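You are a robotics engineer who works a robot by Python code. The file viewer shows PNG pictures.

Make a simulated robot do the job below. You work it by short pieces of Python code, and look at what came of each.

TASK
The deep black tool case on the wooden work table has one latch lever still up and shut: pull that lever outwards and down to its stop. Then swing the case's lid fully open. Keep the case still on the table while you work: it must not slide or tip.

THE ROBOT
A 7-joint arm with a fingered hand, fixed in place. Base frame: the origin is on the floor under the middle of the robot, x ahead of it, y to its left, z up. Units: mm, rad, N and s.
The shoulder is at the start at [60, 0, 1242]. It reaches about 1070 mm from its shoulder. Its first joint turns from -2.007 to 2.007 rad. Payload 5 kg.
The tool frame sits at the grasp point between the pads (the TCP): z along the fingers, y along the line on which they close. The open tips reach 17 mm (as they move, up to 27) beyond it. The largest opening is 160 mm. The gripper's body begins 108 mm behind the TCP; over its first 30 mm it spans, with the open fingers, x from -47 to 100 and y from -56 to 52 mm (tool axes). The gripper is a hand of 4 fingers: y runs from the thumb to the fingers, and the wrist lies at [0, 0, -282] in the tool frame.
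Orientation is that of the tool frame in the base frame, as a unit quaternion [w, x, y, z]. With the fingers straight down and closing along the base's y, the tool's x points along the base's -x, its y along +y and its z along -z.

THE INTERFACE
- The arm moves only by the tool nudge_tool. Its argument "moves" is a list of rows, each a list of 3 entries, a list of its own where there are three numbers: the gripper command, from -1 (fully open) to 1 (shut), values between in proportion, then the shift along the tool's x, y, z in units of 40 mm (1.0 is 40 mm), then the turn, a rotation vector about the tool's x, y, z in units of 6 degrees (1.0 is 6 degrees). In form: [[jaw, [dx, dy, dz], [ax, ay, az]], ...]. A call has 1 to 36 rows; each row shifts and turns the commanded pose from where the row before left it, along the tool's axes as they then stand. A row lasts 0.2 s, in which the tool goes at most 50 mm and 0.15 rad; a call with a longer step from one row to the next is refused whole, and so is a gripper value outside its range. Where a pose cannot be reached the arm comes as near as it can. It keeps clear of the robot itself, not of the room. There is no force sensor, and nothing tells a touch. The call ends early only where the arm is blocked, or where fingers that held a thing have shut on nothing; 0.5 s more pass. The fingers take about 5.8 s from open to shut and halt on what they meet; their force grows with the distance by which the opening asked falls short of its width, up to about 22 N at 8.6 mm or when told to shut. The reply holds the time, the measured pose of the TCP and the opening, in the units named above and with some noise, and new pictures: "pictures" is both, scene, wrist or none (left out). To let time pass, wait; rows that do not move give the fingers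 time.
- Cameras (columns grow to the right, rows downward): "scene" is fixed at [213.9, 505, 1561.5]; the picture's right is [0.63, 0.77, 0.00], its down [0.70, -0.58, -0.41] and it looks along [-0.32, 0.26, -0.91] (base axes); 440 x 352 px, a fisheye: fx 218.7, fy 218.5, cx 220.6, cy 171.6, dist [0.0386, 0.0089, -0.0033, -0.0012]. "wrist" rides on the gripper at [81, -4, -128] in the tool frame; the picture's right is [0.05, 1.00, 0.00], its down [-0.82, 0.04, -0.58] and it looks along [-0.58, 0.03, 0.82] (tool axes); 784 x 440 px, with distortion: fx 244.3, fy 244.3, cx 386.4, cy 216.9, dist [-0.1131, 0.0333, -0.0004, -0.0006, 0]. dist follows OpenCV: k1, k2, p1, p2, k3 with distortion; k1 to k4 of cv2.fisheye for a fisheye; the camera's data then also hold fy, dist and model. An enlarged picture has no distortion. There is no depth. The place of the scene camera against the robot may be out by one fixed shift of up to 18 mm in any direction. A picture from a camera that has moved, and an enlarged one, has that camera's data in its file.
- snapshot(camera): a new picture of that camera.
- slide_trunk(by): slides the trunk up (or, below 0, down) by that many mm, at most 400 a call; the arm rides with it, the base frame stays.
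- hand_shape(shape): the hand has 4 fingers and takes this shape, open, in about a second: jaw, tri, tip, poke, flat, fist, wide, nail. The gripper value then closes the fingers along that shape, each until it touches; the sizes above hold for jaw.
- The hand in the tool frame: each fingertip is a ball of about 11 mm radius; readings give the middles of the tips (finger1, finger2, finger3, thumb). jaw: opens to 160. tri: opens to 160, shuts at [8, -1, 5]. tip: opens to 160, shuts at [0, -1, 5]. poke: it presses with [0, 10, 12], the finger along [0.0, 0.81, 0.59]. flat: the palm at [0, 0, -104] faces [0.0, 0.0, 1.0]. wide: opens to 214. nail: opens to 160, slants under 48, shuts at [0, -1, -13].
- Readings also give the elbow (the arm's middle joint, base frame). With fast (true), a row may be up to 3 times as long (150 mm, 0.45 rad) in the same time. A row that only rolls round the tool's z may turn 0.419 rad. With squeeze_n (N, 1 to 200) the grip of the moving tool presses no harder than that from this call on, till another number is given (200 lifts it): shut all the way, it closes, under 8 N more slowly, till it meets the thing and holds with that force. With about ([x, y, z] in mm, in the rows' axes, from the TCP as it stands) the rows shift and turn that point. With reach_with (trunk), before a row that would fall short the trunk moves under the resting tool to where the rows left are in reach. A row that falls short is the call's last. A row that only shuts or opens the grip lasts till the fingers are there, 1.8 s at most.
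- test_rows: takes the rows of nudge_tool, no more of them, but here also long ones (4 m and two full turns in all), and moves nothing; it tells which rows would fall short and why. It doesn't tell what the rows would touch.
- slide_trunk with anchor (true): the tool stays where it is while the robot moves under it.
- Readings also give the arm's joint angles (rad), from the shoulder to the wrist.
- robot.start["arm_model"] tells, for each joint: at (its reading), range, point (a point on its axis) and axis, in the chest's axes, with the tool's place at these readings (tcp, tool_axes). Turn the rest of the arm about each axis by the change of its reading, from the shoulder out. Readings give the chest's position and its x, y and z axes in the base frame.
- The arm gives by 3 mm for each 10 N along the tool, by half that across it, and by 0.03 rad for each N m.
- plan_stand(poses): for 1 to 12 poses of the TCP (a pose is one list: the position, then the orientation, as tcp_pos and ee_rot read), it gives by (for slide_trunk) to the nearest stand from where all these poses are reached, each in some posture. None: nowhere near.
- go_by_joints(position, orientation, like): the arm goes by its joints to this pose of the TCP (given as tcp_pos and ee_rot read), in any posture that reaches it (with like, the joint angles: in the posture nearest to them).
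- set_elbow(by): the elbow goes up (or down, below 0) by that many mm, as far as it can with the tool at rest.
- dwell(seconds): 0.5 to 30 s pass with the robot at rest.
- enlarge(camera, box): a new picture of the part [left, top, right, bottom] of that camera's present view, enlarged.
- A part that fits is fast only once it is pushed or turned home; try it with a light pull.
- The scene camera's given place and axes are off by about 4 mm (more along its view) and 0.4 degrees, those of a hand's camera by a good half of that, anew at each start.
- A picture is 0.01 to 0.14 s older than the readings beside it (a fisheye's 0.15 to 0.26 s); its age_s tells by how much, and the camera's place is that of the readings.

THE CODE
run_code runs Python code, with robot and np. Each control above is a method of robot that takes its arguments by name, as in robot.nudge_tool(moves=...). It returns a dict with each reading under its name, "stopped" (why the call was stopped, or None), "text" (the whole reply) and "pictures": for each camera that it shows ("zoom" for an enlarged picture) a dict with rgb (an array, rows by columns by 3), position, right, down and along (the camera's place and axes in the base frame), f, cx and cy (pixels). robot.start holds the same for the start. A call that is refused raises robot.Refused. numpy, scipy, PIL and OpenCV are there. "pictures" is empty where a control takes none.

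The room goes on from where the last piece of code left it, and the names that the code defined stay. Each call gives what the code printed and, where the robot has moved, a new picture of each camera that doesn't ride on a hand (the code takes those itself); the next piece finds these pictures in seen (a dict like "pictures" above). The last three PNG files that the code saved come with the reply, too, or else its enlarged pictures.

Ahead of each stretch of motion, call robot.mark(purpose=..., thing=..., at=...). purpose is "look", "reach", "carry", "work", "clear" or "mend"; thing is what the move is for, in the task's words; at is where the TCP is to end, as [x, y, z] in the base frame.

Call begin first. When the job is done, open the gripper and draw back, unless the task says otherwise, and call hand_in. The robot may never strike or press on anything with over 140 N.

Request:
begin()

```text
The code runs in /workdir/runs/start0.
t: 0.0
tcp_pos: [448.4, 342.4, 1254.2]
ee_rot: [0.0, 0.0, 1.0, 0.0]
finger_gap: 160.4
shape: jaw
fingertips: [[29.8, 89.9, 6.5], [0.0, 90.7, 6.8], [-30.3, 90.0, 7.0], [0.2, -92.2, 4.4]]
joint angles: [-0.599, 0.237, 0.15, 1.621, -0.483, 1.527, -1.264]
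elbow: [159.7, 76.2, 1608.4]
trunk travel left (down, up): [-851.0, 139.0]
chest position: [-0.2, -0.2, 1242.1]
chest axes: [[1.0, 0.0, 0.0], [0.0, 1.0, -0.0002], [0.0, 0.0002, 1.0]]
at 0 s; pictures: scene
```

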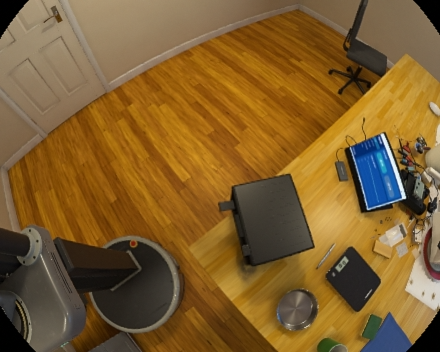

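```python
from PIL import Image
import cv2
print({k:v for k,v in robot.start.items() if k not in('pictures',)})
s=robot.snapshot(camera='scene'); p=s['pictures']['scene']; print({k:v for k,v in p.items() if k!='rgb'})
w=robot.snapshot(camera='wrist'); pw=w['pictures']['wrist']; print({k:v for k,v in pw.items() if k!='rgb'})
z=robot.enlarge(camera='scene',box=[200,160,330,290]); pz=z['pictures']['zoom']; print({k:v for k,v in pz.items() if k!='rgb'}, pz['rgb'].shape)
Image.fromarray(p['rgb']).resize((1320,1056),Image.LANCZOS).save('s.png')
Image.fromarray(pw['rgb']).save('w.png')
Image.fromarray(pz['rgb']).save('z.png')
```

```text
{'stopped': None, 'text': 't: 0.0\ntcp_pos: [448.4, 342.4, 1254.2]\nee_rot: [0.0, 0.0, 1.0, 0.0]\nfinger_gap: 160.4\nshape: jaw\nfingertips: [[29.8, 89.9, 6.5], [0.0, 90.7, 6.8], [-30.3, 90.0, 7.0], [0.2, -92.2, 4.4]]\njoint angles: [-0.599, 0.237, 0.15, 1.621, -0.483, 1.527, -1.264]\nelbow: [159.7, 76.2, 1608.4]\ntrunk travel left (down, up): [-851.0, 139.0]\nchest position: [-0.2, -0.2, 1242.1]\nchest axes: [[1.0, 0.0, 0.0], [0.0, 1.0, -0.0002], [0.0, 0.0002, 1.0]]', 't': 0.0, 'tcp_pos': [448.4, 342.4, 1254.2], 'ee_rot': [0.0, 0.0, 1.0, 0.0], 'finger_gap': 160.4, 'shape': 'jaw', 'fingertips': [[29.8, 89.9, 6.5], [0.0, 90.7, 6.8], [-30.3, 90.0, 7.0], [0.2, -92.2, 4.4]], 'joint angles': [-0.599, 0.237, 0.15, 1.621, -0.483, 1.527, -1.264], 'elbow': [159.7, 76.2, 1608.4], 'trunk travel left (down, up)': [-851.0, 139.0], 'chest position': [-0.2, -0.2, 1242.1], 'chest axes': [[1.0, 0.0, 0.0], [0.0, 1.0, -0.0002], [0.0, 0.0002, 1.0]], 'arm_model': {'at': [-0.59812, 0.23806, 0.1501, 1.62159, -0.48346, 1.52769, -1.26292], 'range': [[-1.95477, 1.95477], [-0.31416, 2.70526], [-2.56563, 2.56563], [0.03491, 2.56563], [-2.86234, 2.86234], [-2.86234, 2.86234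], [-3.00197, 3.00197]], 'point': [[60.0, -0.2, -99.9], [60.0, -0.2, 0.1], [82.6, 15.2, 112.9], [163.4, 77.4, 366.8], [260.5, 166.6, 369.2], [447.3, 342.3, 293.8], [447.3, 342.3, 223.8]], 'axis': [[0.0, 0.0002, -1.0], [-0.5631, 0.8264, 0.0001], [0.1949, 0.1326, 0.9718], [-0.6769, 0.7352, 0.0354], [0.699, 0.6571, -0.2822], [-0.2622, 0.8254, -0.4999], [0.0001, 0.0003, -1.0]], 'slides': [False, False, False, False, False, False, False], 'tcp': [447.3, 342.4, 12.1], 'tool_axes': [[-1.0, 0.0002, -0.0001], [0.0002, 1.0, 0.0003], [0.0001, 0.0003, -1.0]]}}
{'position': array([ 213.9,  505. , 1561.5]), 'right': array([0.6348, 0.7727, 0.    ]), 'down': array([ 0.7038, -0.5782, -0.4128]), 'along': array([-0.319 ,  0.262 , -0.9108]), 'f': 218.7, 'cx': 220.6, 'cy': 171.6, 'fy': 218.5, 'dist': array([ 0.0386,  0.0089, -0.0033, -0.0012]), 'model': 'fisheye', 'age_s': 0.222}
{'position': array([ 365.3,  337.5, 1381.6]), 'right': array([-5.140e-02,  9.987e-01, -8.000e-04]), 'down': array([0.8148, 0.0425, 0.5782]), 'along': array([ 0.5775,  0.0291, -0.8159]), 'f': 244.3, 'cx': 386.4, 'cy': 216.9, 'fy': 244.3, 'dist': array([-0.1131,  0.0333, -0.0004, -0.0006,  0.    ]), 'model': 'radial', 'age_s': 0.044}
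{'position': array([ 213.9,  505. , 1561.5]), 'right': array([0.6348, 0.7727, 0.    ]), 'down': array([ 0.7038, -0.5782, -0.4128]), 'along': array([-0.319 ,  0.262 , -0.9108]), 'f': 625.2, 'cx': 65.6, 'cy': 35.8, 'age_s': 0.222} (440, 440, 3)
at 0 s; pictures: s.png, w.png, z.png
```

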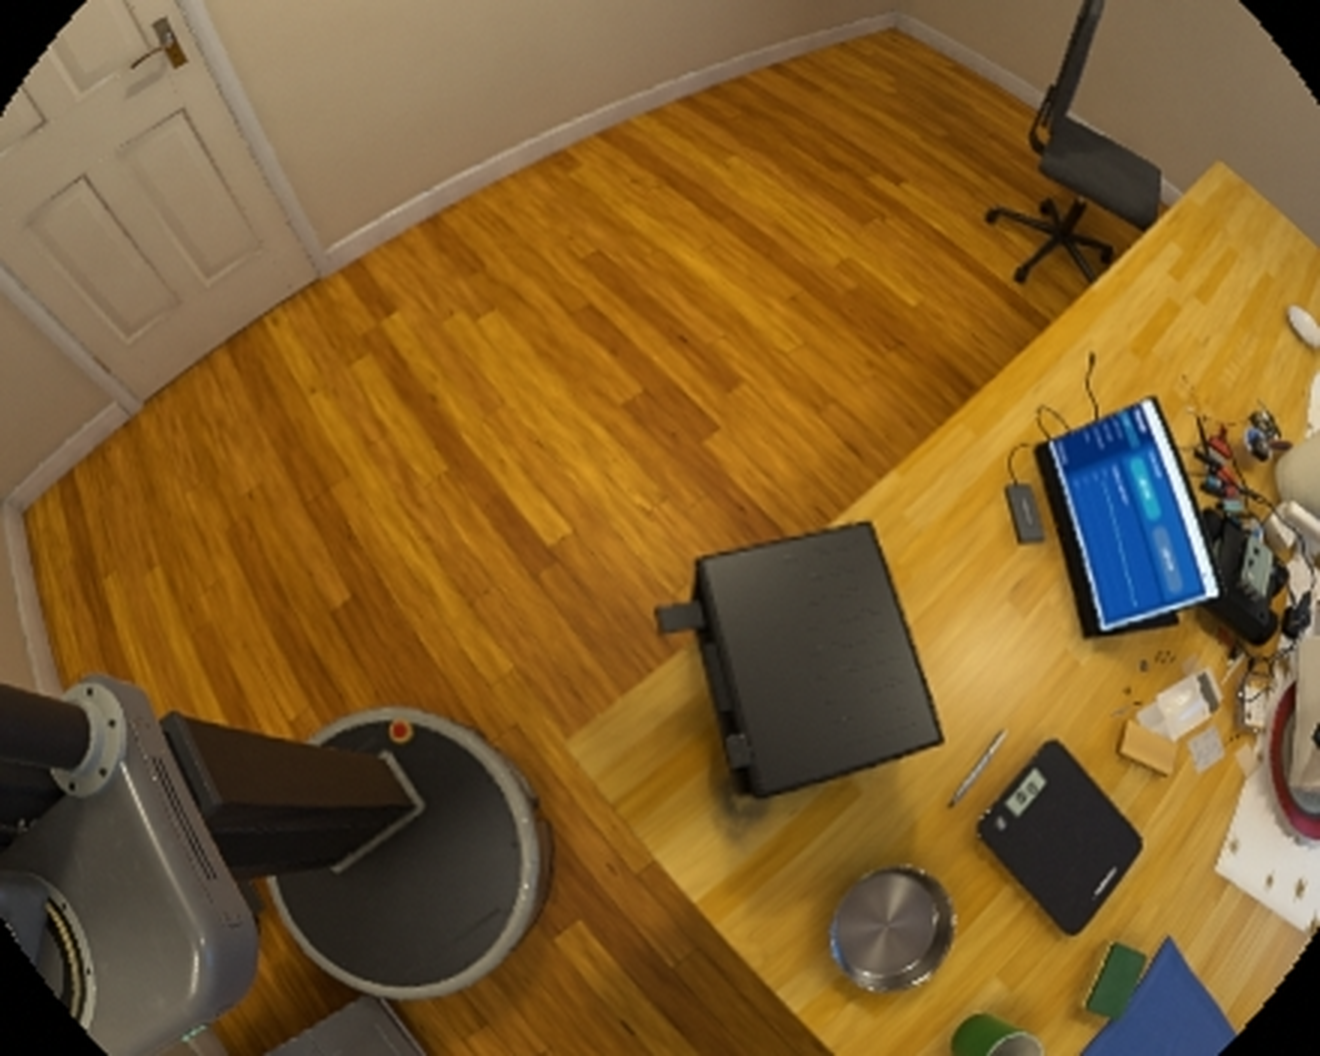

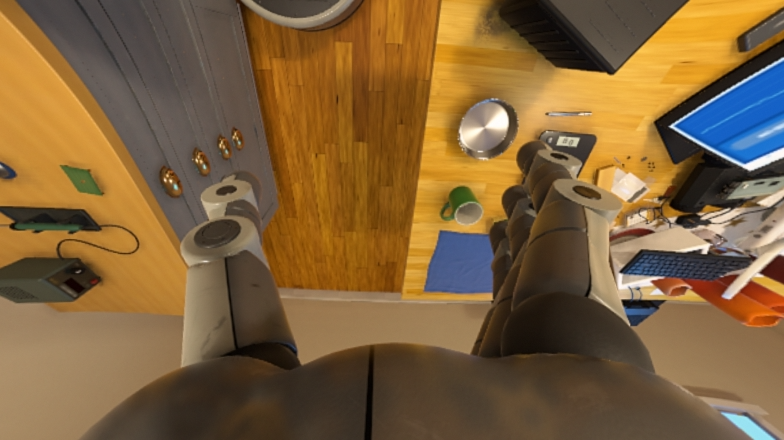

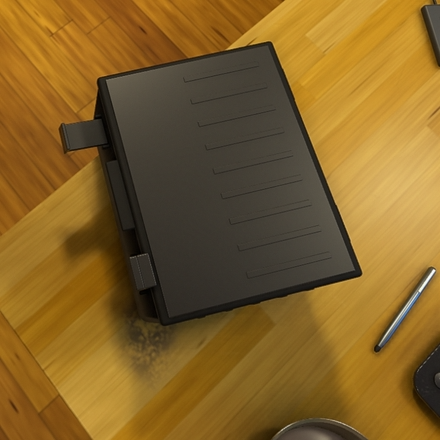

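```python
def br(rgb,g=0.55,sc=2):
    a=(255*(rgb/255.)**g).astype(np.uint8)
    return Image.fromarray(a).resize((int(a.shape[1]*sc),int(a.shape[0]*sc)),Image.LANCZOS)
def info(p): print({k:(np.round(v,4).tolist() if hasattr(v,'shape') else v) for k,v in p.items() if k!='rgb'}, p['rgb'].shape)
Z1=robot.enlarge(camera='scene',box=[212,165,322,275])['pictures']['zoom']; info(Z1)
Z2=robot.enlarge(camera='scene',box=[205,192,285,272])['pictures']['zoom']; info(Z2)
Z3=robot.enlarge(camera='wrist',box=[480,0,700,124])['pictures']['zoom']; info(Z3)
br(Z1['rgb'],sc=2.5).save('a.png');br(Z2['rgb'],sc=2.5).save('b.png');br(Z3['rgb'],sc=1.5).save('c.png')
```

```text
{'position': [213.9, 505.0, 1561.5], 'right': [0.6348, 0.7727, 0.0], 'down': [0.7038, -0.5782, -0.4128], 'along': [-0.319, 0.262, -0.9108], 'f': 763.0, 'cx': 32.4, 'cy': 24.6, 'age_s': 0.222} (440, 440, 3)
{'position': [213.9, 505.0, 1561.5], 'right': [0.6348, 0.7727, 0.0], 'down': [0.7038, -0.5782, -0.4128], 'along': [-0.319, 0.262, -0.9108], 'f': 1073.0, 'cx': 87.6, 'cy': -100.6, 'age_s': 0.222} (440, 440, 3)
{'position': [365.3, 337.5, 1381.6], 'right': [-0.0514, 0.9987, -0.0008], 'down': [0.8148, 0.0425, 0.5782], 'along': [0.5775, 0.0291, -0.8159], 'f': 753.5, 'cx': -289.4, 'cy': 739.3, 'age_s': 0.044} (443, 784, 3)
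at 0 s; pictures: a.png, b.png, c.png
```

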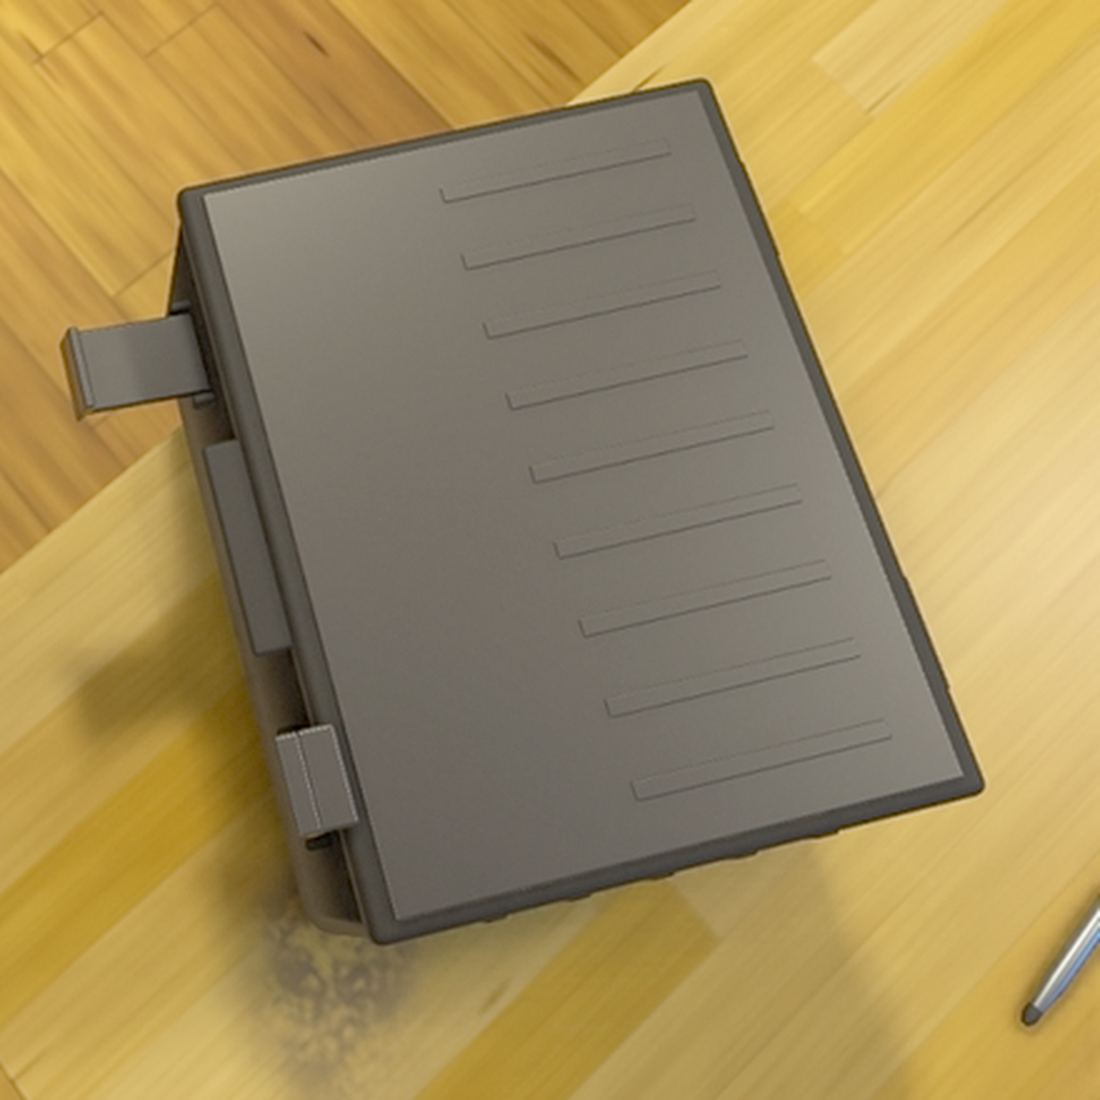

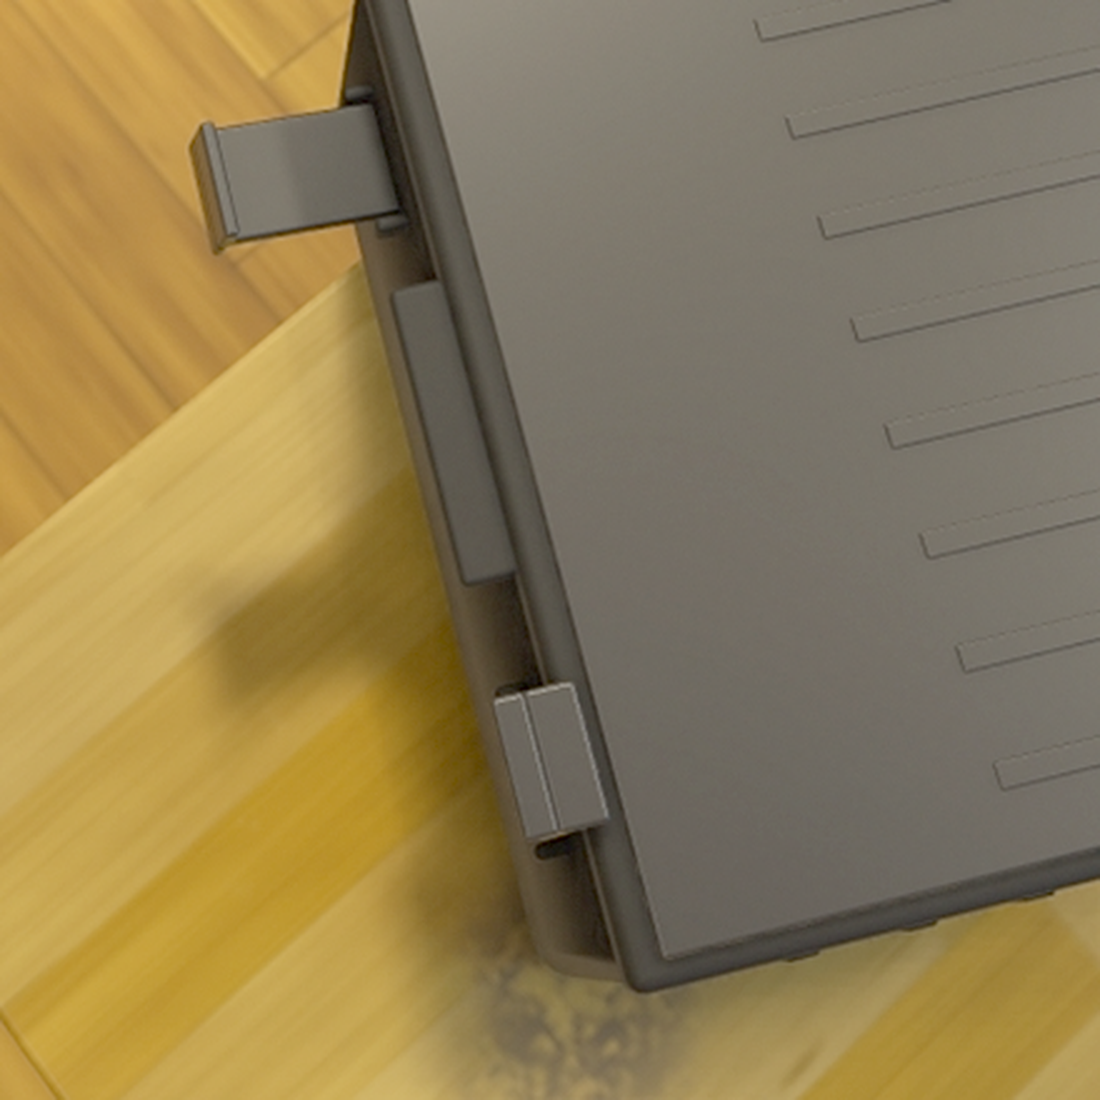

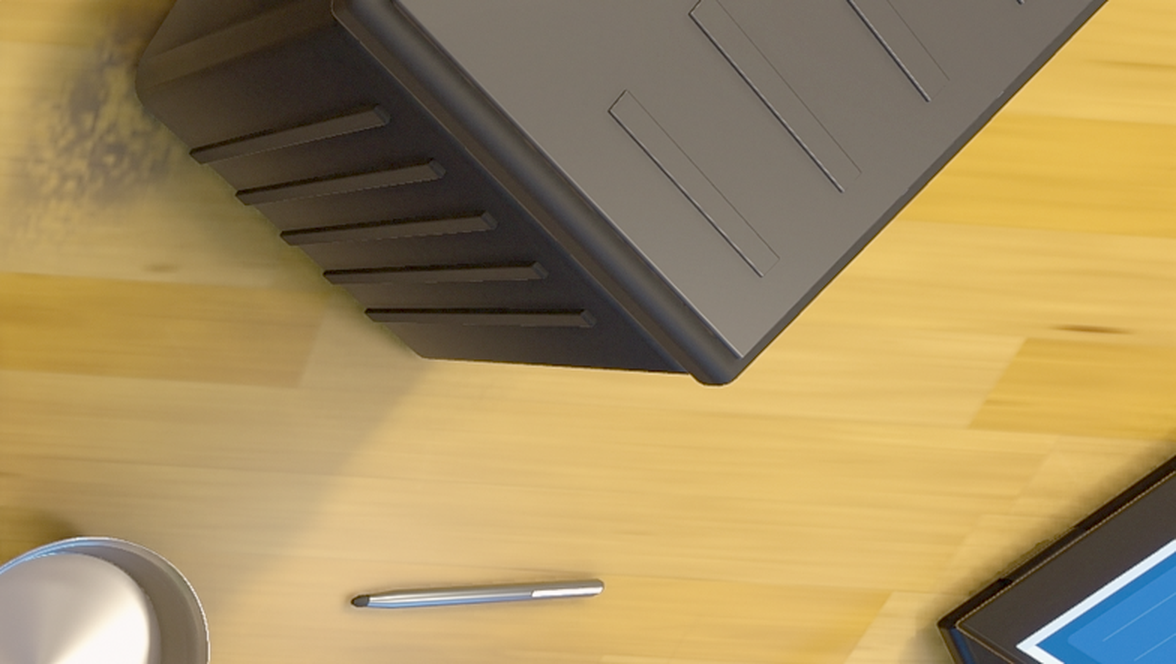

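```python
def ray(p,u,v,sc=1):
    u=(u+0.5)/sc-0.5; v=(v+0.5)/sc-0.5
    if p.get('model')=='fisheye':
        K=np.array([[p['f'],0,p['cx']],[0,p['fy'],p['cy']],[0,0,1]]); x,y=cv2.fisheye.undistortPoints(np.array([[[u,v]]],float),K,np.array(p['dist']))[0,0]
    elif p.get('model')=='radial':
        K=np.array([[p['f'],0,p['cx']],[0,p['fy'],p['cy']],[0,0,1]]); x,y=cv2.undistortPointsIter(np.array([[[u,v]]],float),K,np.array(p['dist']),None,None,(3,100,1e-9))[0,0]
    else: x=(u-p['cx'])/p['f']; y=(v-p['cy'])/p['f']
    d=np.array(p['along'])+x*np.array(p['right'])+y*np.array(p['down'])
    return np.array(p['position'],float), d/np.linalg.norm(d)
def tri(*rs):
    A=np.zeros((3,3));b=np.zeros(3)
    for o,d in rs:
        M=np.eye(3)-np.outer(d,d);A+=M;b+=M@o
    X=np.linalg.solve(A,b)
    return X,[round(float(np.linalg.norm(np.cross(X-o,d))),1) for o,d in rs]
def onz(r,z):
    o,d=r; return o+d*(z-o[2])/d[2]
np.set_printoptions(precision=1,suppress=True)
for a,c in [((963,775),(742,358)),((637,799),(610,110)),((891,736),(762,277)),((1028,1022),(352,602)),((611,716),(690,14)),((860,655),(843,192))]:
    print(tri(ray(Z1,*a,2.5),ray(Z3,*c,1.5)))
```

```text
(array([359.5, 753.7, 902. ]), [1.4, 1.4])
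(array([297.6, 666.3, 904.7]), [0.8, 0.8])
(array([336.7, 744.6, 902.9]), [1.3, 1.3])
(array([474.7, 769.9, 722.8]), [1.7, 1.7])
(array([274.7, 678.4, 903.9]), [0.8, 0.8])
(array([313.5, 756.4, 902.8]), [1.2, 1.2])
at 0 s; pictures: none, as the robot has not moved
```

```python
C={n:onz(ray(Z1,*a,2.5),902) for n,a in dict(fl=(204,196),rl=(699,92),rr=(963,775),fr=(396,919)).items()}
print(C)
ex=(C['fr']-C['fl']+C['rr']-C['rl']); print(np.linalg.norm(ex)/2); ex/=np.linalg.norm(ex)
ey=(C['rl']-C['fl']+C['rr']-C['fr']); print(np.linalg.norm(ey)/2); ey/=np.linalg.norm(ey)
print(np.degrees(np.arctan2(ex[1],ex[0])),np.degrees(np.arctan2(ey[1],ey[0])))
O=sum(C.values())/4; O[2]=0; print(O)
yaw=np.arctan2(ex[1],ex[0])
Rc=np.array([[np.cos(yaw),-np.sin(yaw),0],[np.sin(yaw),np.cos(yaw),0],[0,0,1]])
toC=lambda P:Rc.T@(np.array(P)-O)
toB=lambda P:Rc@np.array(P,float)+O
print('cam',toC(Z1['position']),'shoulder',toC([60,0,1242]),'tcp',toC([448,342,1254]))
for n,a in dict(l1=(497,699),l2=(524,691),l3=(573,683),l4=(607,819),l5=(557,830),l6=(530,838),tab1=(393,291),tab2=(440,281),tab3=(515,573),tab4=(466,586),o1=(205,123),o2=(229,237),o3=(190,148),o4=(216,253),o5=(372,103),o6=(398,211),lug=(538,850),lugo=(381,226),lugo2=(347,95),rim=(636,992)).items():
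    print(n,[toC(onz(ray(Z2,*a,2.5),z)) for z in (850,880,900,920)])
```

```text
{'fl': array([ 53.2, 695.2, 902. ]), 'rl': array([140.1, 866.7, 902. ]), 'rr': array([360.8, 754.5, 902. ]), 'fr': array([275.1, 583. , 902. ])}
248.08980124349492
192.0173362062213
-26.884555099760046 63.28505540963992
[207.3 724.8   0. ]
cam [ 105.3 -193.1 1561.5] shoulder [ 196.4 -713.1 1242. ] tcp [ 387.8 -232.6 1254. ]
l1 [array([  61., -112.,  850.]), array([  62.9, -115.4,  880. ]), array([  64.1, -117.7,  900. ]), array([  65.4, -120. ,  920. ])]
l2 [array([  60.6, -104.9,  850. ]), array([  62.5, -108.6,  880. ]), array([  63.8, -111.1,  900. ]), array([  65. , -113.6,  920. ])]
l3 [array([ 61.5, -92.4, 850. ]), array([ 63.3, -96.6, 880. ]), array([ 64.6, -99.5, 900. ]), array([  65.8, -102.3,  920. ])]
l4 [array([ 94. , -92.8, 850. ]), array([ 94.4, -97. , 880. ]), array([ 94.8, -99.8, 900. ]), array([  95.1, -102.6,  920. ])]
l5 [array([  93.7, -105.5,  850. ]), array([  94.2, -109.2,  880. ]), array([  94.5, -111.6,  900. ]), array([  94.9, -114.1,  920. ])]
l6 [array([  94.1, -112.5,  850. ]), array([  94.5, -115.9,  880. ]), array([  94.8, -118.1,  900. ]), array([  95.2, -120.4,  920. ])]
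tab1 [array([ -44.6, -112.5,  850. ]), array([ -38.3, -115.9,  880. ]), array([ -34.1, -118.2,  900. ]), array([ -29.8, -120.4,  920. ])]
tab2 [array([-44.5, -99.6, 850. ]), array([ -38.2, -103.5,  880. ]), array([ -34. , -106.2,  900. ]), array([ -29.7, -108.8,  920. ])]
tab3 [array([ 32.5, -99.7, 850. ]), array([  35.6, -103.6,  880. ]), array([  37.7, -106.2,  900. ]), array([  39.7, -108.9,  920. ])]
tab4 [array([  32.9, -112.7,  850. ]), array([  36. , -116.1,  880. ]), array([  38. , -118.3,  900. ]), array([  40. , -120.6,  920. ])]
o1 [array([-100.7, -151.5,  850. ]), array([ -92. , -153.3,  880. ]), array([ -86.2, -154.5,  900. ]), array([ -80.4, -155.6,  920. ])]
o2 [array([ -68.3, -152. ,  850. ]), array([ -61. , -153.8,  880. ]), array([ -56.1, -154.9,  900. ]), array([ -51.3, -156.1,  920. ])]
o3 [array([ -94.7, -157. ,  850. ]), array([ -86.2, -158.6,  880. ]), array([ -80.6, -159.6,  900. ]), array([ -75. , -160.6,  920. ])]
o4 [array([ -64.8, -156.4,  850. ]), array([ -57.7, -157.9,  880. ]), array([ -52.9, -159. ,  900. ]), array([ -48.1, -160. ,  920. ])]
o5 [array([ -96.3, -105.5,  850. ]), array([ -87.8, -109.2,  880. ]), array([ -82.1, -111.7,  900. ]), array([ -76.4, -114.1,  920. ])]
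o6 [array([ -65.4, -105.9,  850. ]), array([ -58.2, -109.6,  880. ]), array([ -53.4, -112. ,  900. ]), array([ -48.6, -114.5,  920. ])]
lug [array([  97.1, -111.3,  850. ]), array([  97.5, -114.7,  880. ]), array([  97.7, -117. ,  900. ]), array([  97.9, -119.3,  920. ])]
lugo [array([ -62.4, -111.4,  850. ]), array([ -55.3, -114.8,  880. ]), array([ -50.6, -117.1,  900. ]), array([ -45.9, -119.4,  920. ])]
lugo2 [array([-100. , -111.7,  850. ]), array([ -91.3, -115.1,  880. ]), array([ -85.5, -117.4,  900. ]), array([ -79.8, -119.7,  920. ])]
rim [array([132.8, -96.6, 850. ]), array([ 131.6, -100.7,  880. ]), array([ 130.8, -103.4,  900. ]), array([ 130.1, -106.1,  920. ])]
at 0 s; pictures: none, as the robot has not moved
```

```python
Z4=robot.enlarge(camera='scene',box=[230,235,266,271])['pictures']['zoom']; info(Z4)
Z5=robot.enlarge(camera='scene',box=[212,188,248,224])['pictures']['zoom']; info(Z5)
br(Z4['rgb'],sc=2).save('a.png');br(Z5['rgb'],sc=2).save('b.png')
```

```text
{'position': [213.9, 505.0, 1561.5], 'right': [0.6348, 0.7727, 0.0], 'down': [0.7038, -0.5782, -0.4128], 'along': [-0.319, 0.262, -0.9108], 'f': 1641.4, 'cx': -0.2, 'cy': -427.6, 'age_s': 0.222} (440, 440, 3)
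{'position': [213.9, 505.0, 1561.5], 'right': [0.6348, 0.7727, 0.0], 'down': [0.7038, -0.5782, -0.4128], 'along': [-0.319, 0.262, -0.9108], 'f': 1641.4, 'cx': 147.7, 'cy': -43.3, 'age_s': 0.222} (440, 440, 3)
at 0 s; pictures: a.png, b.png
```

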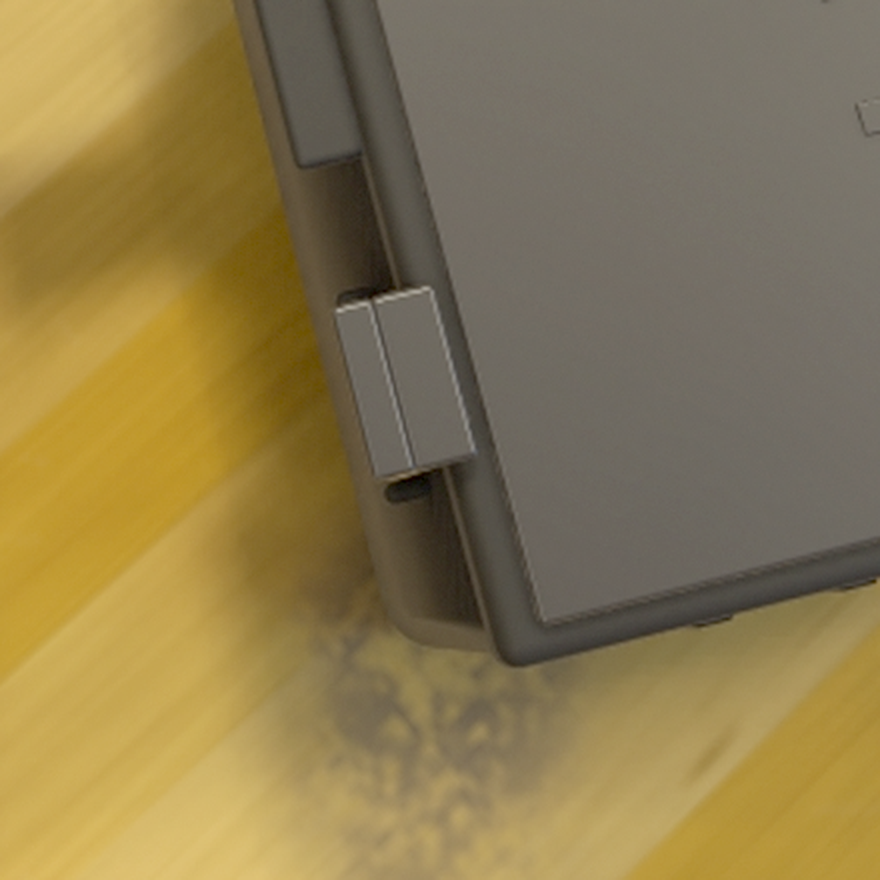

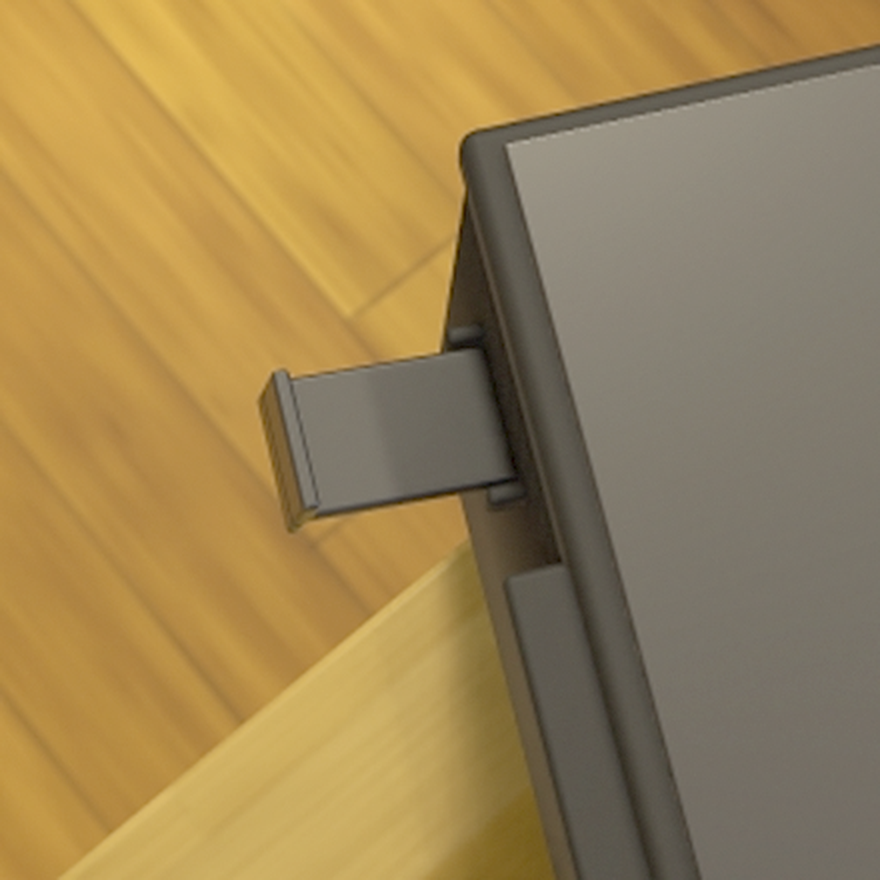

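```python
from scipy.spatial.transform import Rotation as Rot, Slerp
def q2R(q): return Rot.from_quat([q[1],q[2],q[3],q[0]]).as_matrix()
def R2q(R):
    q=Rot.from_matrix(R).as_quat(); return [q[3],q[0],q[1],q[2]]
cmd={'p':np.array([448.0,342.4,1254.2]),'R':q2R([0,0,1,0]),'g':-1.0}
def Rlatch(t):
    t=np.radians(t); z=np.array([0,np.sin(t),-np.cos(t)]); y=np.array([-1.,0,0]); return Rc@np.column_stack([np.cross(y,z),y,z])
def Rlid(th):
    t=np.radians(th); z=np.array([0,np.cos(t),-np.sin(t)]); x=np.array([-1.,0,0]); return Rc@np.column_stack([x,np.cross(z,x),z])
def gval(gap): return float(np.clip(1-gap/80.,-1,1))
def mkrows(poses):
    p,R=cmd['p'],cmd['R']; rows=[]
    for P,Q,g in poses:
        rows.append([float(g),(R.T@(P-p)/40).tolist(),(Rot.from_matrix(R.T@Q).as_rotvec()/np.radians(6)).tolist()]); p,R=P,Q
    return rows
def seg(P,Q,g,n,frm=None,ease=True):
    p,R,g0=frm if frm else (cmd['p'],cmd['R'],cmd['g'])
    rv=Rot.from_matrix(R.T@Q).as_rotvec(); out=[]
    for i in range(1,n+1):
        s=i/n
        if ease: s=0.5-0.5*np.cos(np.pi*s)
        out.append((p+(P-p)*s,R@Rot.from_rotvec(rv*s).as_matrix(),g))
    return out
def state(r):
    R=q2R(r['ee_rot']); p=np.array(r['tcp_pos'])
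    print('t',r['t'],'stopped',r['stopped'],'tcpC',toC(p),'err',Rc.T@(p-cmd['p']),'rot err deg',np.degrees(Rot.from_matrix(cmd['R'].T@R).as_rotvec()),'gap',r['finger_gap'])
    print('tips tool',r['fingertips']); print('tips C',[toC(p+R@np.array(f)) for f in r['fingertips']]); print('q',r['joint angles'],'elbow',r['elbow'])
def go(poses,**k):
    global last
    last=robot.nudge_tool(moves=mkrows(poses),**k)
    cmd['p'],cmd['R'],cmd['g']=poses[-1]
    state(last)
    if last['stopped']: print(last['text'])
    return last
P1=seg(toB([165,-170,985]),Rlatch(30),-1,14)
print(robot.test_rows(moves=mkrows(P1))['text'])
print(robot.plan_stand(poses=[list(toB([80,-115,908]))+R2q(Rlatch(30)),list(toB([80,-160,850]))+R2q(Rlatch(70)),list(toB([0,-120,890]))+R2q(Rlid(10)),list(toB([0,180,1050]))+R2q(Rlid(45))])['text'])
```

```text
every row is in reach
fingertips at the last pose, as now bent (base frame): [[187.0, 520.0, 964.0], [198.0, 543.0, 979.0], [210.0, 566.0, 994.0], [360.0, 459.0, 981.0]]
by: 0.0
at 0 s; pictures: scene
```

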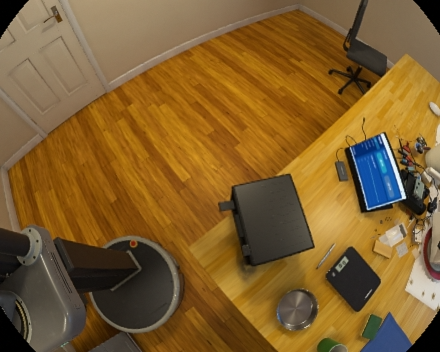

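```python
robot.mark(purpose='reach',thing='latch lever',at=toB([80,-115,908]).tolist())
r=robot.hand_shape(shape='tip'); print(r['fingertips'])
P1=seg(toB([165,-170,985]),Rlatch(30),gval(90),14)
r=go(P1,pictures='wrist')
W1=r['pictures']['wrist']; info(W1); br(W1['rgb'],0.7,1.6).save('a.png')
```

```text
[[29.5, 121.4, -11.5], [0.0, 90.7, 6.8], [-29.3, 120.6, -11.8], [-0.6, -93.1, 3.7]]
t 4.4 stopped None tcpC [ 163.5 -170.   985.3] err [-1.5  0.   0.3] rot err deg [ 0.2  0.2 -0.2] gap 89.9
tips tool [[30.2, 125.3, -15.7], [0.3, 55.3, 6.3], [-30.1, 125.2, -14.6], [0.0, -57.9, 4.0]]
tips C [array([  38.3, -204.2,  983.4]), array([ 108.2, -167.2,  979.5]), array([  38.2, -151.3, 1012.4]), array([ 221.4, -167.9,  982.1])]
q [-1.473, 0.482, -0.321, 2.26, -0.646, -0.152, -0.709] elbow [94.0, 206.8, 1568.3]
{'position': [219.4, 376.5, 1054.6], 'right': [-0.9108, 0.4116, -0.0291], 'down': [0.1487, 0.3932, 0.9073], 'along': [0.385, 0.8221, -0.4194], 'f': 244.3, 'cx': 386.4, 'cy': 216.9, 'fy': 244.3, 'dist': [-0.1131, 0.0333, -0.0004, -0.0006, 0.0], 'model': 'radial', 'age_s': 0.04} (440, 784, 3)
at 4 s; pictures: scene, a.png
```

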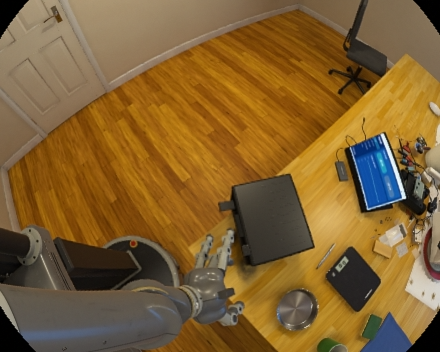

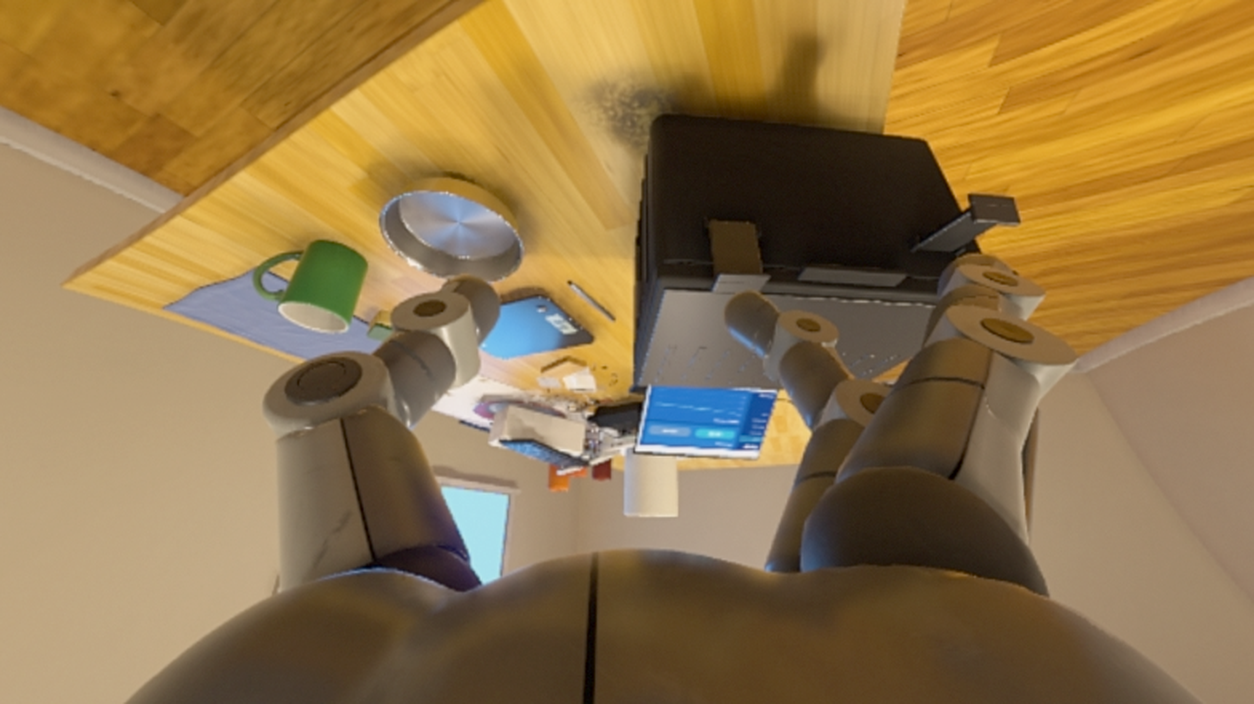

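```python
A1=robot.enlarge(camera='wrist',box=[395,122,527,196])['pictures']['zoom']; info(A1)
A2=robot.enlarge(camera='wrist',box=[490,108,650,198])['pictures']['zoom']; info(A2)
A3=robot.enlarge(camera='wrist',box=[340,60,680,252])['pictures']['zoom']; info(A3)
br(A1['rgb'],0.45,2).save('a.png');br(A2['rgb'],0.45,2).save('b.png');br(A3['rgb'],0.45,2).save('c.png')
```

```text
{'position': [219.4, 376.5, 1054.6], 'right': [-0.9108, 0.4116, -0.0291], 'down': [0.1487, 0.3932, 0.9073], 'along': [0.385, 0.8221, -0.4194], 'f': 1370.4, 'cx': -48.5, 'cy': 560.8, 'age_s': 0.04} (443, 784, 3)
{'position': [219.4, 376.5, 1054.6], 'right': [-0.9108, 0.4116, -0.0291], 'down': [0.1487, 0.3932, 0.9073], 'along': [0.385, 0.8221, -0.4194], 'f': 1028.0, 'cx': -445.7, 'cy': 515.4, 'age_s': 0.04} (443, 784, 3)
{'position': [219.4, 376.5, 1054.6], 'right': [-0.9108, 0.4116, -0.0291], 'down': [0.1487, 0.3932, 0.9073], 'along': [0.385, 0.8221, -0.4194], 'f': 511.9, 'cx': 101.8, 'cy': 360.6, 'age_s': 0.04} (443, 784, 3)
at 4 s; pictures: a.png, b.png, c.png
```

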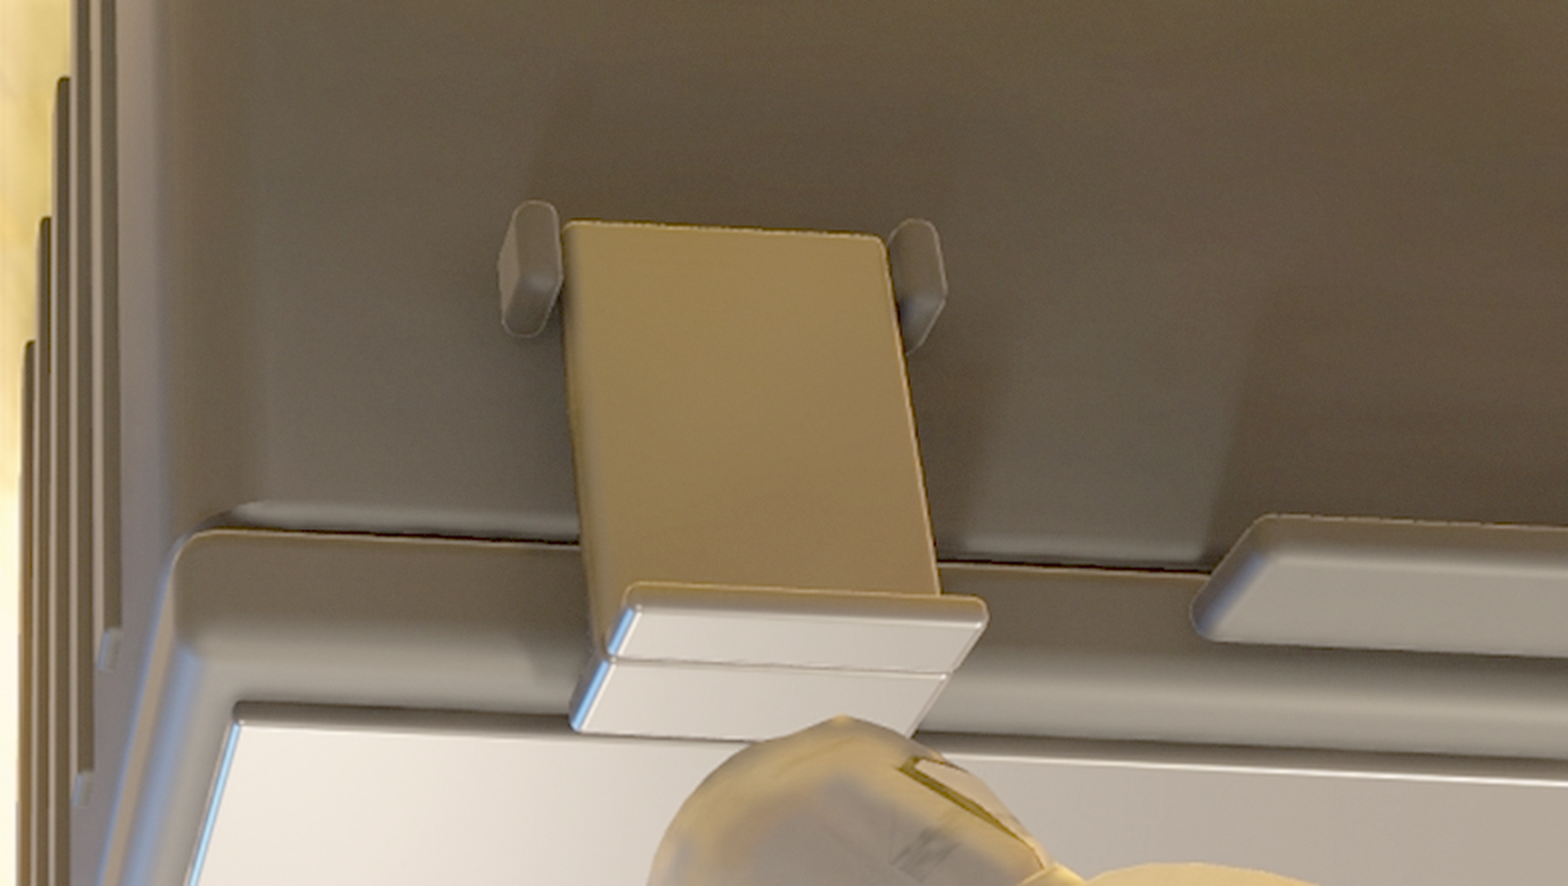

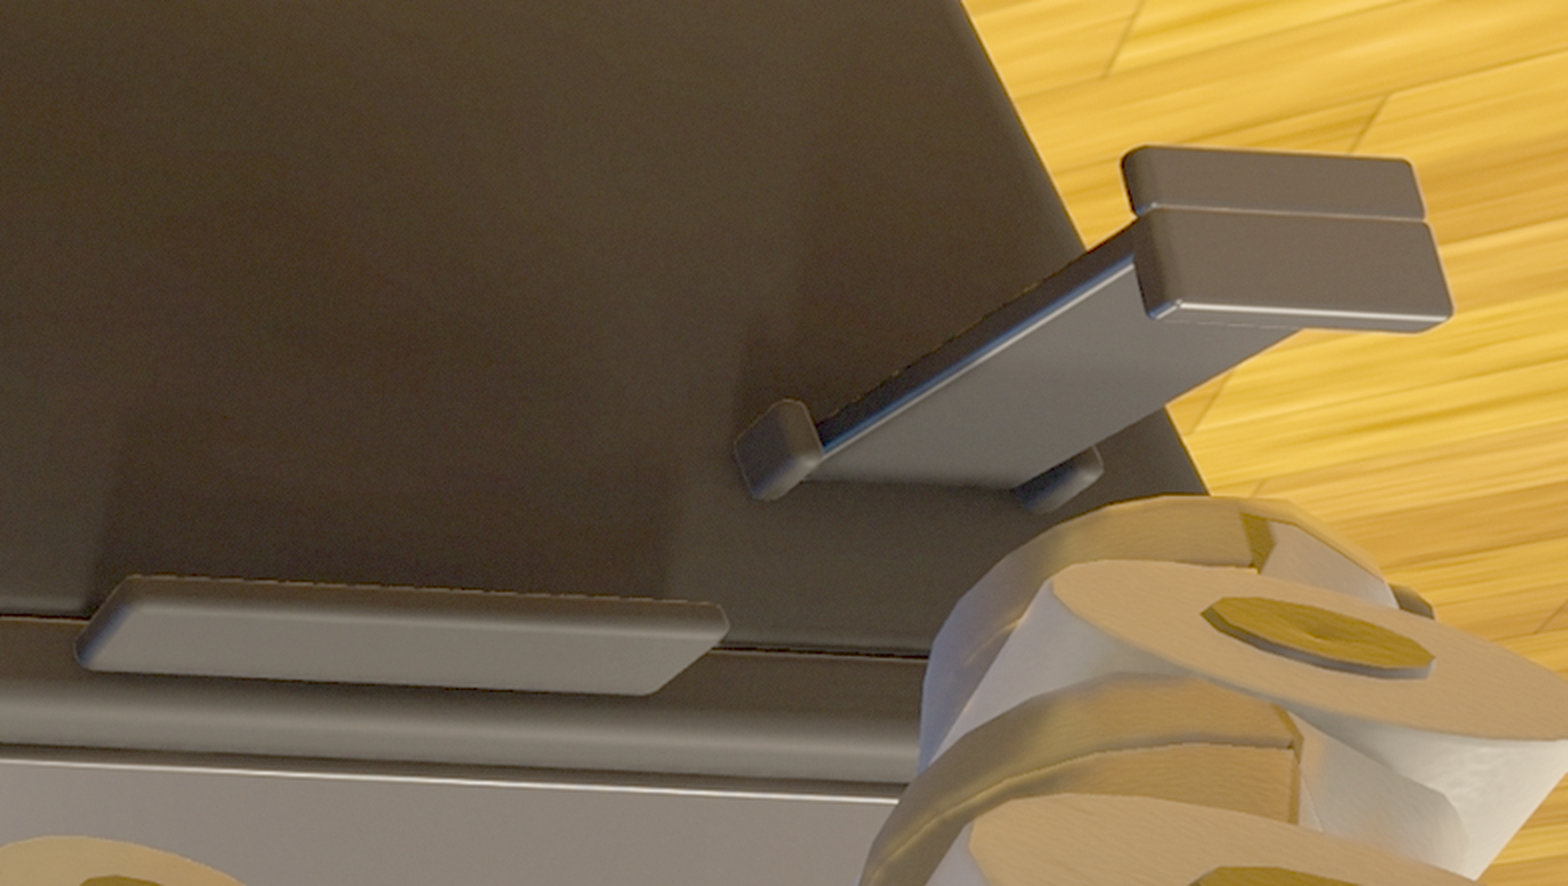

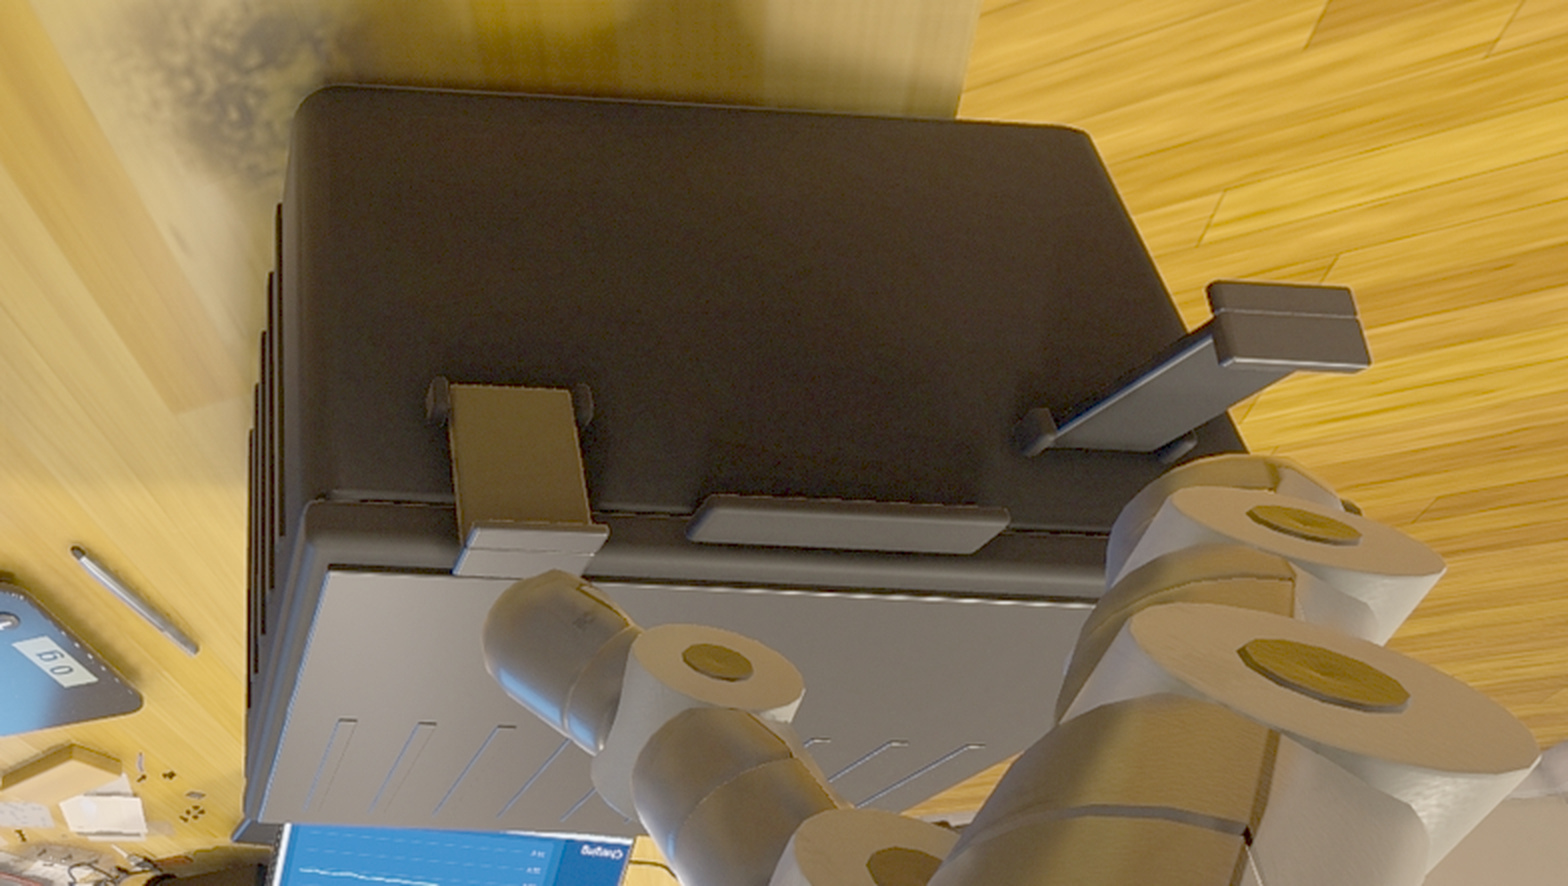

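```python
from scipy.optimize import least_squares
R0=q2R([0,0,1,0]); R1=q2R(last['ee_rot'])
for P in (Z1,Z2,Z4,Z5): P['cam']='s'
Z3['cam']='w';Z3['Rt']=R0
for P in (A1,A2,A3): P['cam']='w';P['Rt']=R1
obs={
'rr':[(Z1,963,775,2.5),(Z3,742,358,1.5),(A3,259,821,2)],
'rib1f':[(Z1,637,799,2.5),(Z3,610,110,1.5),(A3,339,720,2)],
'rib1r':[(Z1,891,736,2.5),(Z3,762,277,1.5),(A3,305,806,2)],
'pen':[(Z1,1028,1022,2.5),(Z3,352,602,1.5),(A3,73,548,2)],
'rib2f':[(Z1,611,716,2.5),(Z3,690,14,1.5),(A3,419,723,2)],
'rib2r':[(Z1,860,655,2.5),(Z3,843,192,1.5),(A3,370,810,2)],
'fr':[(Z4,541,622,2),(A1,238,722,2)],
'lipR':[(Z4,377,478,2),(A1,634,606,2)],
'lipL':[(Z4,337,311,2),(A1,984,619,2)],
'midR':[(Z4,413,468,2),(A1,608,657,2)],
'midL':[(Z4,372,301,2),(A1,948,673,2)],
'hookR':[(Z4,474,452,2),(A1,577,731,2)],
'tabR':[(Z4,302,163,2),(A2,135,602,2)],
'tabL':[(Z5,510,580,2),(A2,724,630,2)],
'tabRin':[(Z4,360,153,2),(A2,90,668,2)],
'ohookR':[(Z5,309,506,2),(A2,1172,310,2)],
'ohookL':[(Z5,277,372,2),(A2,1450,316,2)],
'olipR':[(Z5,292,531,2),(A2,1140,149,2)],
'olipL':[(Z5,259,399,2),(A2,1410,161,2)],
'lugR':[(Z4,389,494,2),(A1,540,285,2)],
'olugR':[(Z5,493,495,2),(A2,806,460,2)],
'olugL':[(Z5,451,337,2),(A2,1093,470,2)],
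}
def cray(P,u,v,sc,x=None):
    x=cal if x is None else x
    o,d=ray(P,u,v,sc)
    if P['cam']=='s': return o+x[0:3],Rot.from_rotvec(x[3:6]).apply(d)
    return o+P['Rt']@x[6:9],Rot.from_rotvec(P['Rt']@x[9:12]).apply(d)
sig=np.array([10]*3+[.006]*3+[2]*3+[.0035]*3)
def res(x):
    out=list(x/sig)
    for n,ob in obs.items():
        rs=[cray(*o,x) for o in ob]; X,_=tri(*rs)
        for o,d in rs: out+=list(np.cross(X-o,d)/0.6)
    return np.array(out)
sol=least_squares(res,np.zeros(12),x_scale=sig); cal=sol.x
print(cal[:3],np.degrees(cal[3:6]),cal[6:9],np.degrees(cal[9:]))
PT={}
for n,ob in obs.items():
    X,e=tri(*[cray(*o) for o in ob]); PT[n]=X; print(n,toC(X),e)
```

```text
[ 4.   1.3 -7.4] [-0.2 -0.2 -0.1] [-1.5  1.9 -0.7] [-0.2 -0.2  0. ]
rr [129.5  86.3 919.8] [0.1, 0.2, 0.2]
rib1f [114.  -15.3 920.9] [0.2, 0.1, 0.2]
rib1r [113.4  69.4 919. ] [0.3, 0.3, 0.2]
pen [222.1 148.5 751.2] [0.2, 0.4, 0.2]
rib2f [ 88.9 -15.1 920.6] [0.2, 0.1, 0.1]
rib2r [ 88.3  68.9 919.6] [0.3, 0.2, 0.3]
fr [130.4 -98.1 920.7] [0.0, 0.0]
lipR [ 101.3 -120.2  922.2] [0.1, 0.1]
lipL [  72.3 -119.9  921.7] [0.3, 0.3]
midR [ 101.4 -113.4  922.5] [0.2, 0.2]
midL [  72.4 -113.1  922.4] [0.0, 0.0]
hookR [ 101.1 -102.1  922.6] [0.0, 0.0]
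tabR [  45.1 -118.2  911.8] [0.0, 0.0]
tabL [ -23.1 -118.2  911.7] [0.2, 0.2]
tabRin [  45.7 -107.5  913.4] [0.3, 0.3]
ohookR [ -50.  -152.2  894.3] [0.2, 0.2]
ohookL [ -79.3 -152.6  893.7] [0.1, 0.1]
olipR [ -50.2 -155.9  875.7] [0.0, 0.0]
olipL [ -79.3 -156.4  875.8] [0.2, 0.2]
lugR [ 104.4 -114.3  883.4] [0.3, 0.3]
olugR [ -47.  -113.6  881.6] [0.2, 0.2]
olugL [ -82.2 -114.3  881.6] [0.1, 0.1]
at 4 s; pictures: none, as the robot has not moved
```

```python
def pinchpose(c,t):
    R=Rlatch(t); return toB(c)-R@np.array([0,-1.2,5.2]),R
Pg,Rg=pinchpose([86.8,-116.5,920.5],30)
robot.mark(purpose='reach',thing='latch lever',at=Pg.tolist())
r=go(seg(Pg-Rg[:,2]*24,Rg,gval(52),8),pictures='wrist')
W2=r['pictures']['wrist']; R2=q2R(r['ee_rot'])
B1=robot.enlarge(camera='wrist',box=[300,140,470,236])['pictures']['zoom']; info(B1)
B2=robot.enlarge(camera='wrist',box=[270,130,590,310])['pictures']['zoom']; info(B2)
for P in (B1,B2,W2): P['cam']='w';P['Rt']=R2
br(W2['rgb'],0.7,1.6).save('a.png');br(B1['rgb'],0.5,2).save('b.png');br(B2['rgb'],0.5,2).save('c.png')
```

```text
t 6.5 stopped None tcpC [  84.1 -131.9  946.3] err [-1.5 -0.8  0.5] rot err deg [ 0.1  0.1 -0.2] gap 51.6
tips tool [[30.8, 125.6, -16.0], [0.0, 36.6, 5.9], [-30.0, 126.3, -16.1], [0.2, -38.0, 4.8]]
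tips C [array([ -41.3, -167. ,  944.5]), array([  47.6, -129.1,  941.1]), array([ -42.3, -114.3,  974.8]), array([ 122.2, -129.6,  942.1])]
q [-1.655, 0.656, -0.349, 2.096, -0.515, -0.11, -0.668] elbow [50.6, 265.1, 1525.6]
{'position': [166.0, 447.7, 1016.7], 'right': [-0.9117, 0.41, -0.0293], 'down': [0.1488, 0.3955, 0.9064], 'along': [0.3831, 0.8219, -0.4216], 'f': 1099.4, 'cx': 398.4, 'cy': 355.2, 'age_s': 0.018} (443, 784, 3)
{'position': [166.0, 447.7, 1016.7], 'right': [-0.9117, 0.41, -0.0293], 'down': [0.1488, 0.3955, 0.9064], 'along': [0.3831, 0.8219, -0.4216], 'f': 553.9, 'cx': 277.9, 'cy': 213.5, 'age_s': 0.018} (443, 784, 3)
at 6 s; pictures: scene, a.png, b.png, c.png
```

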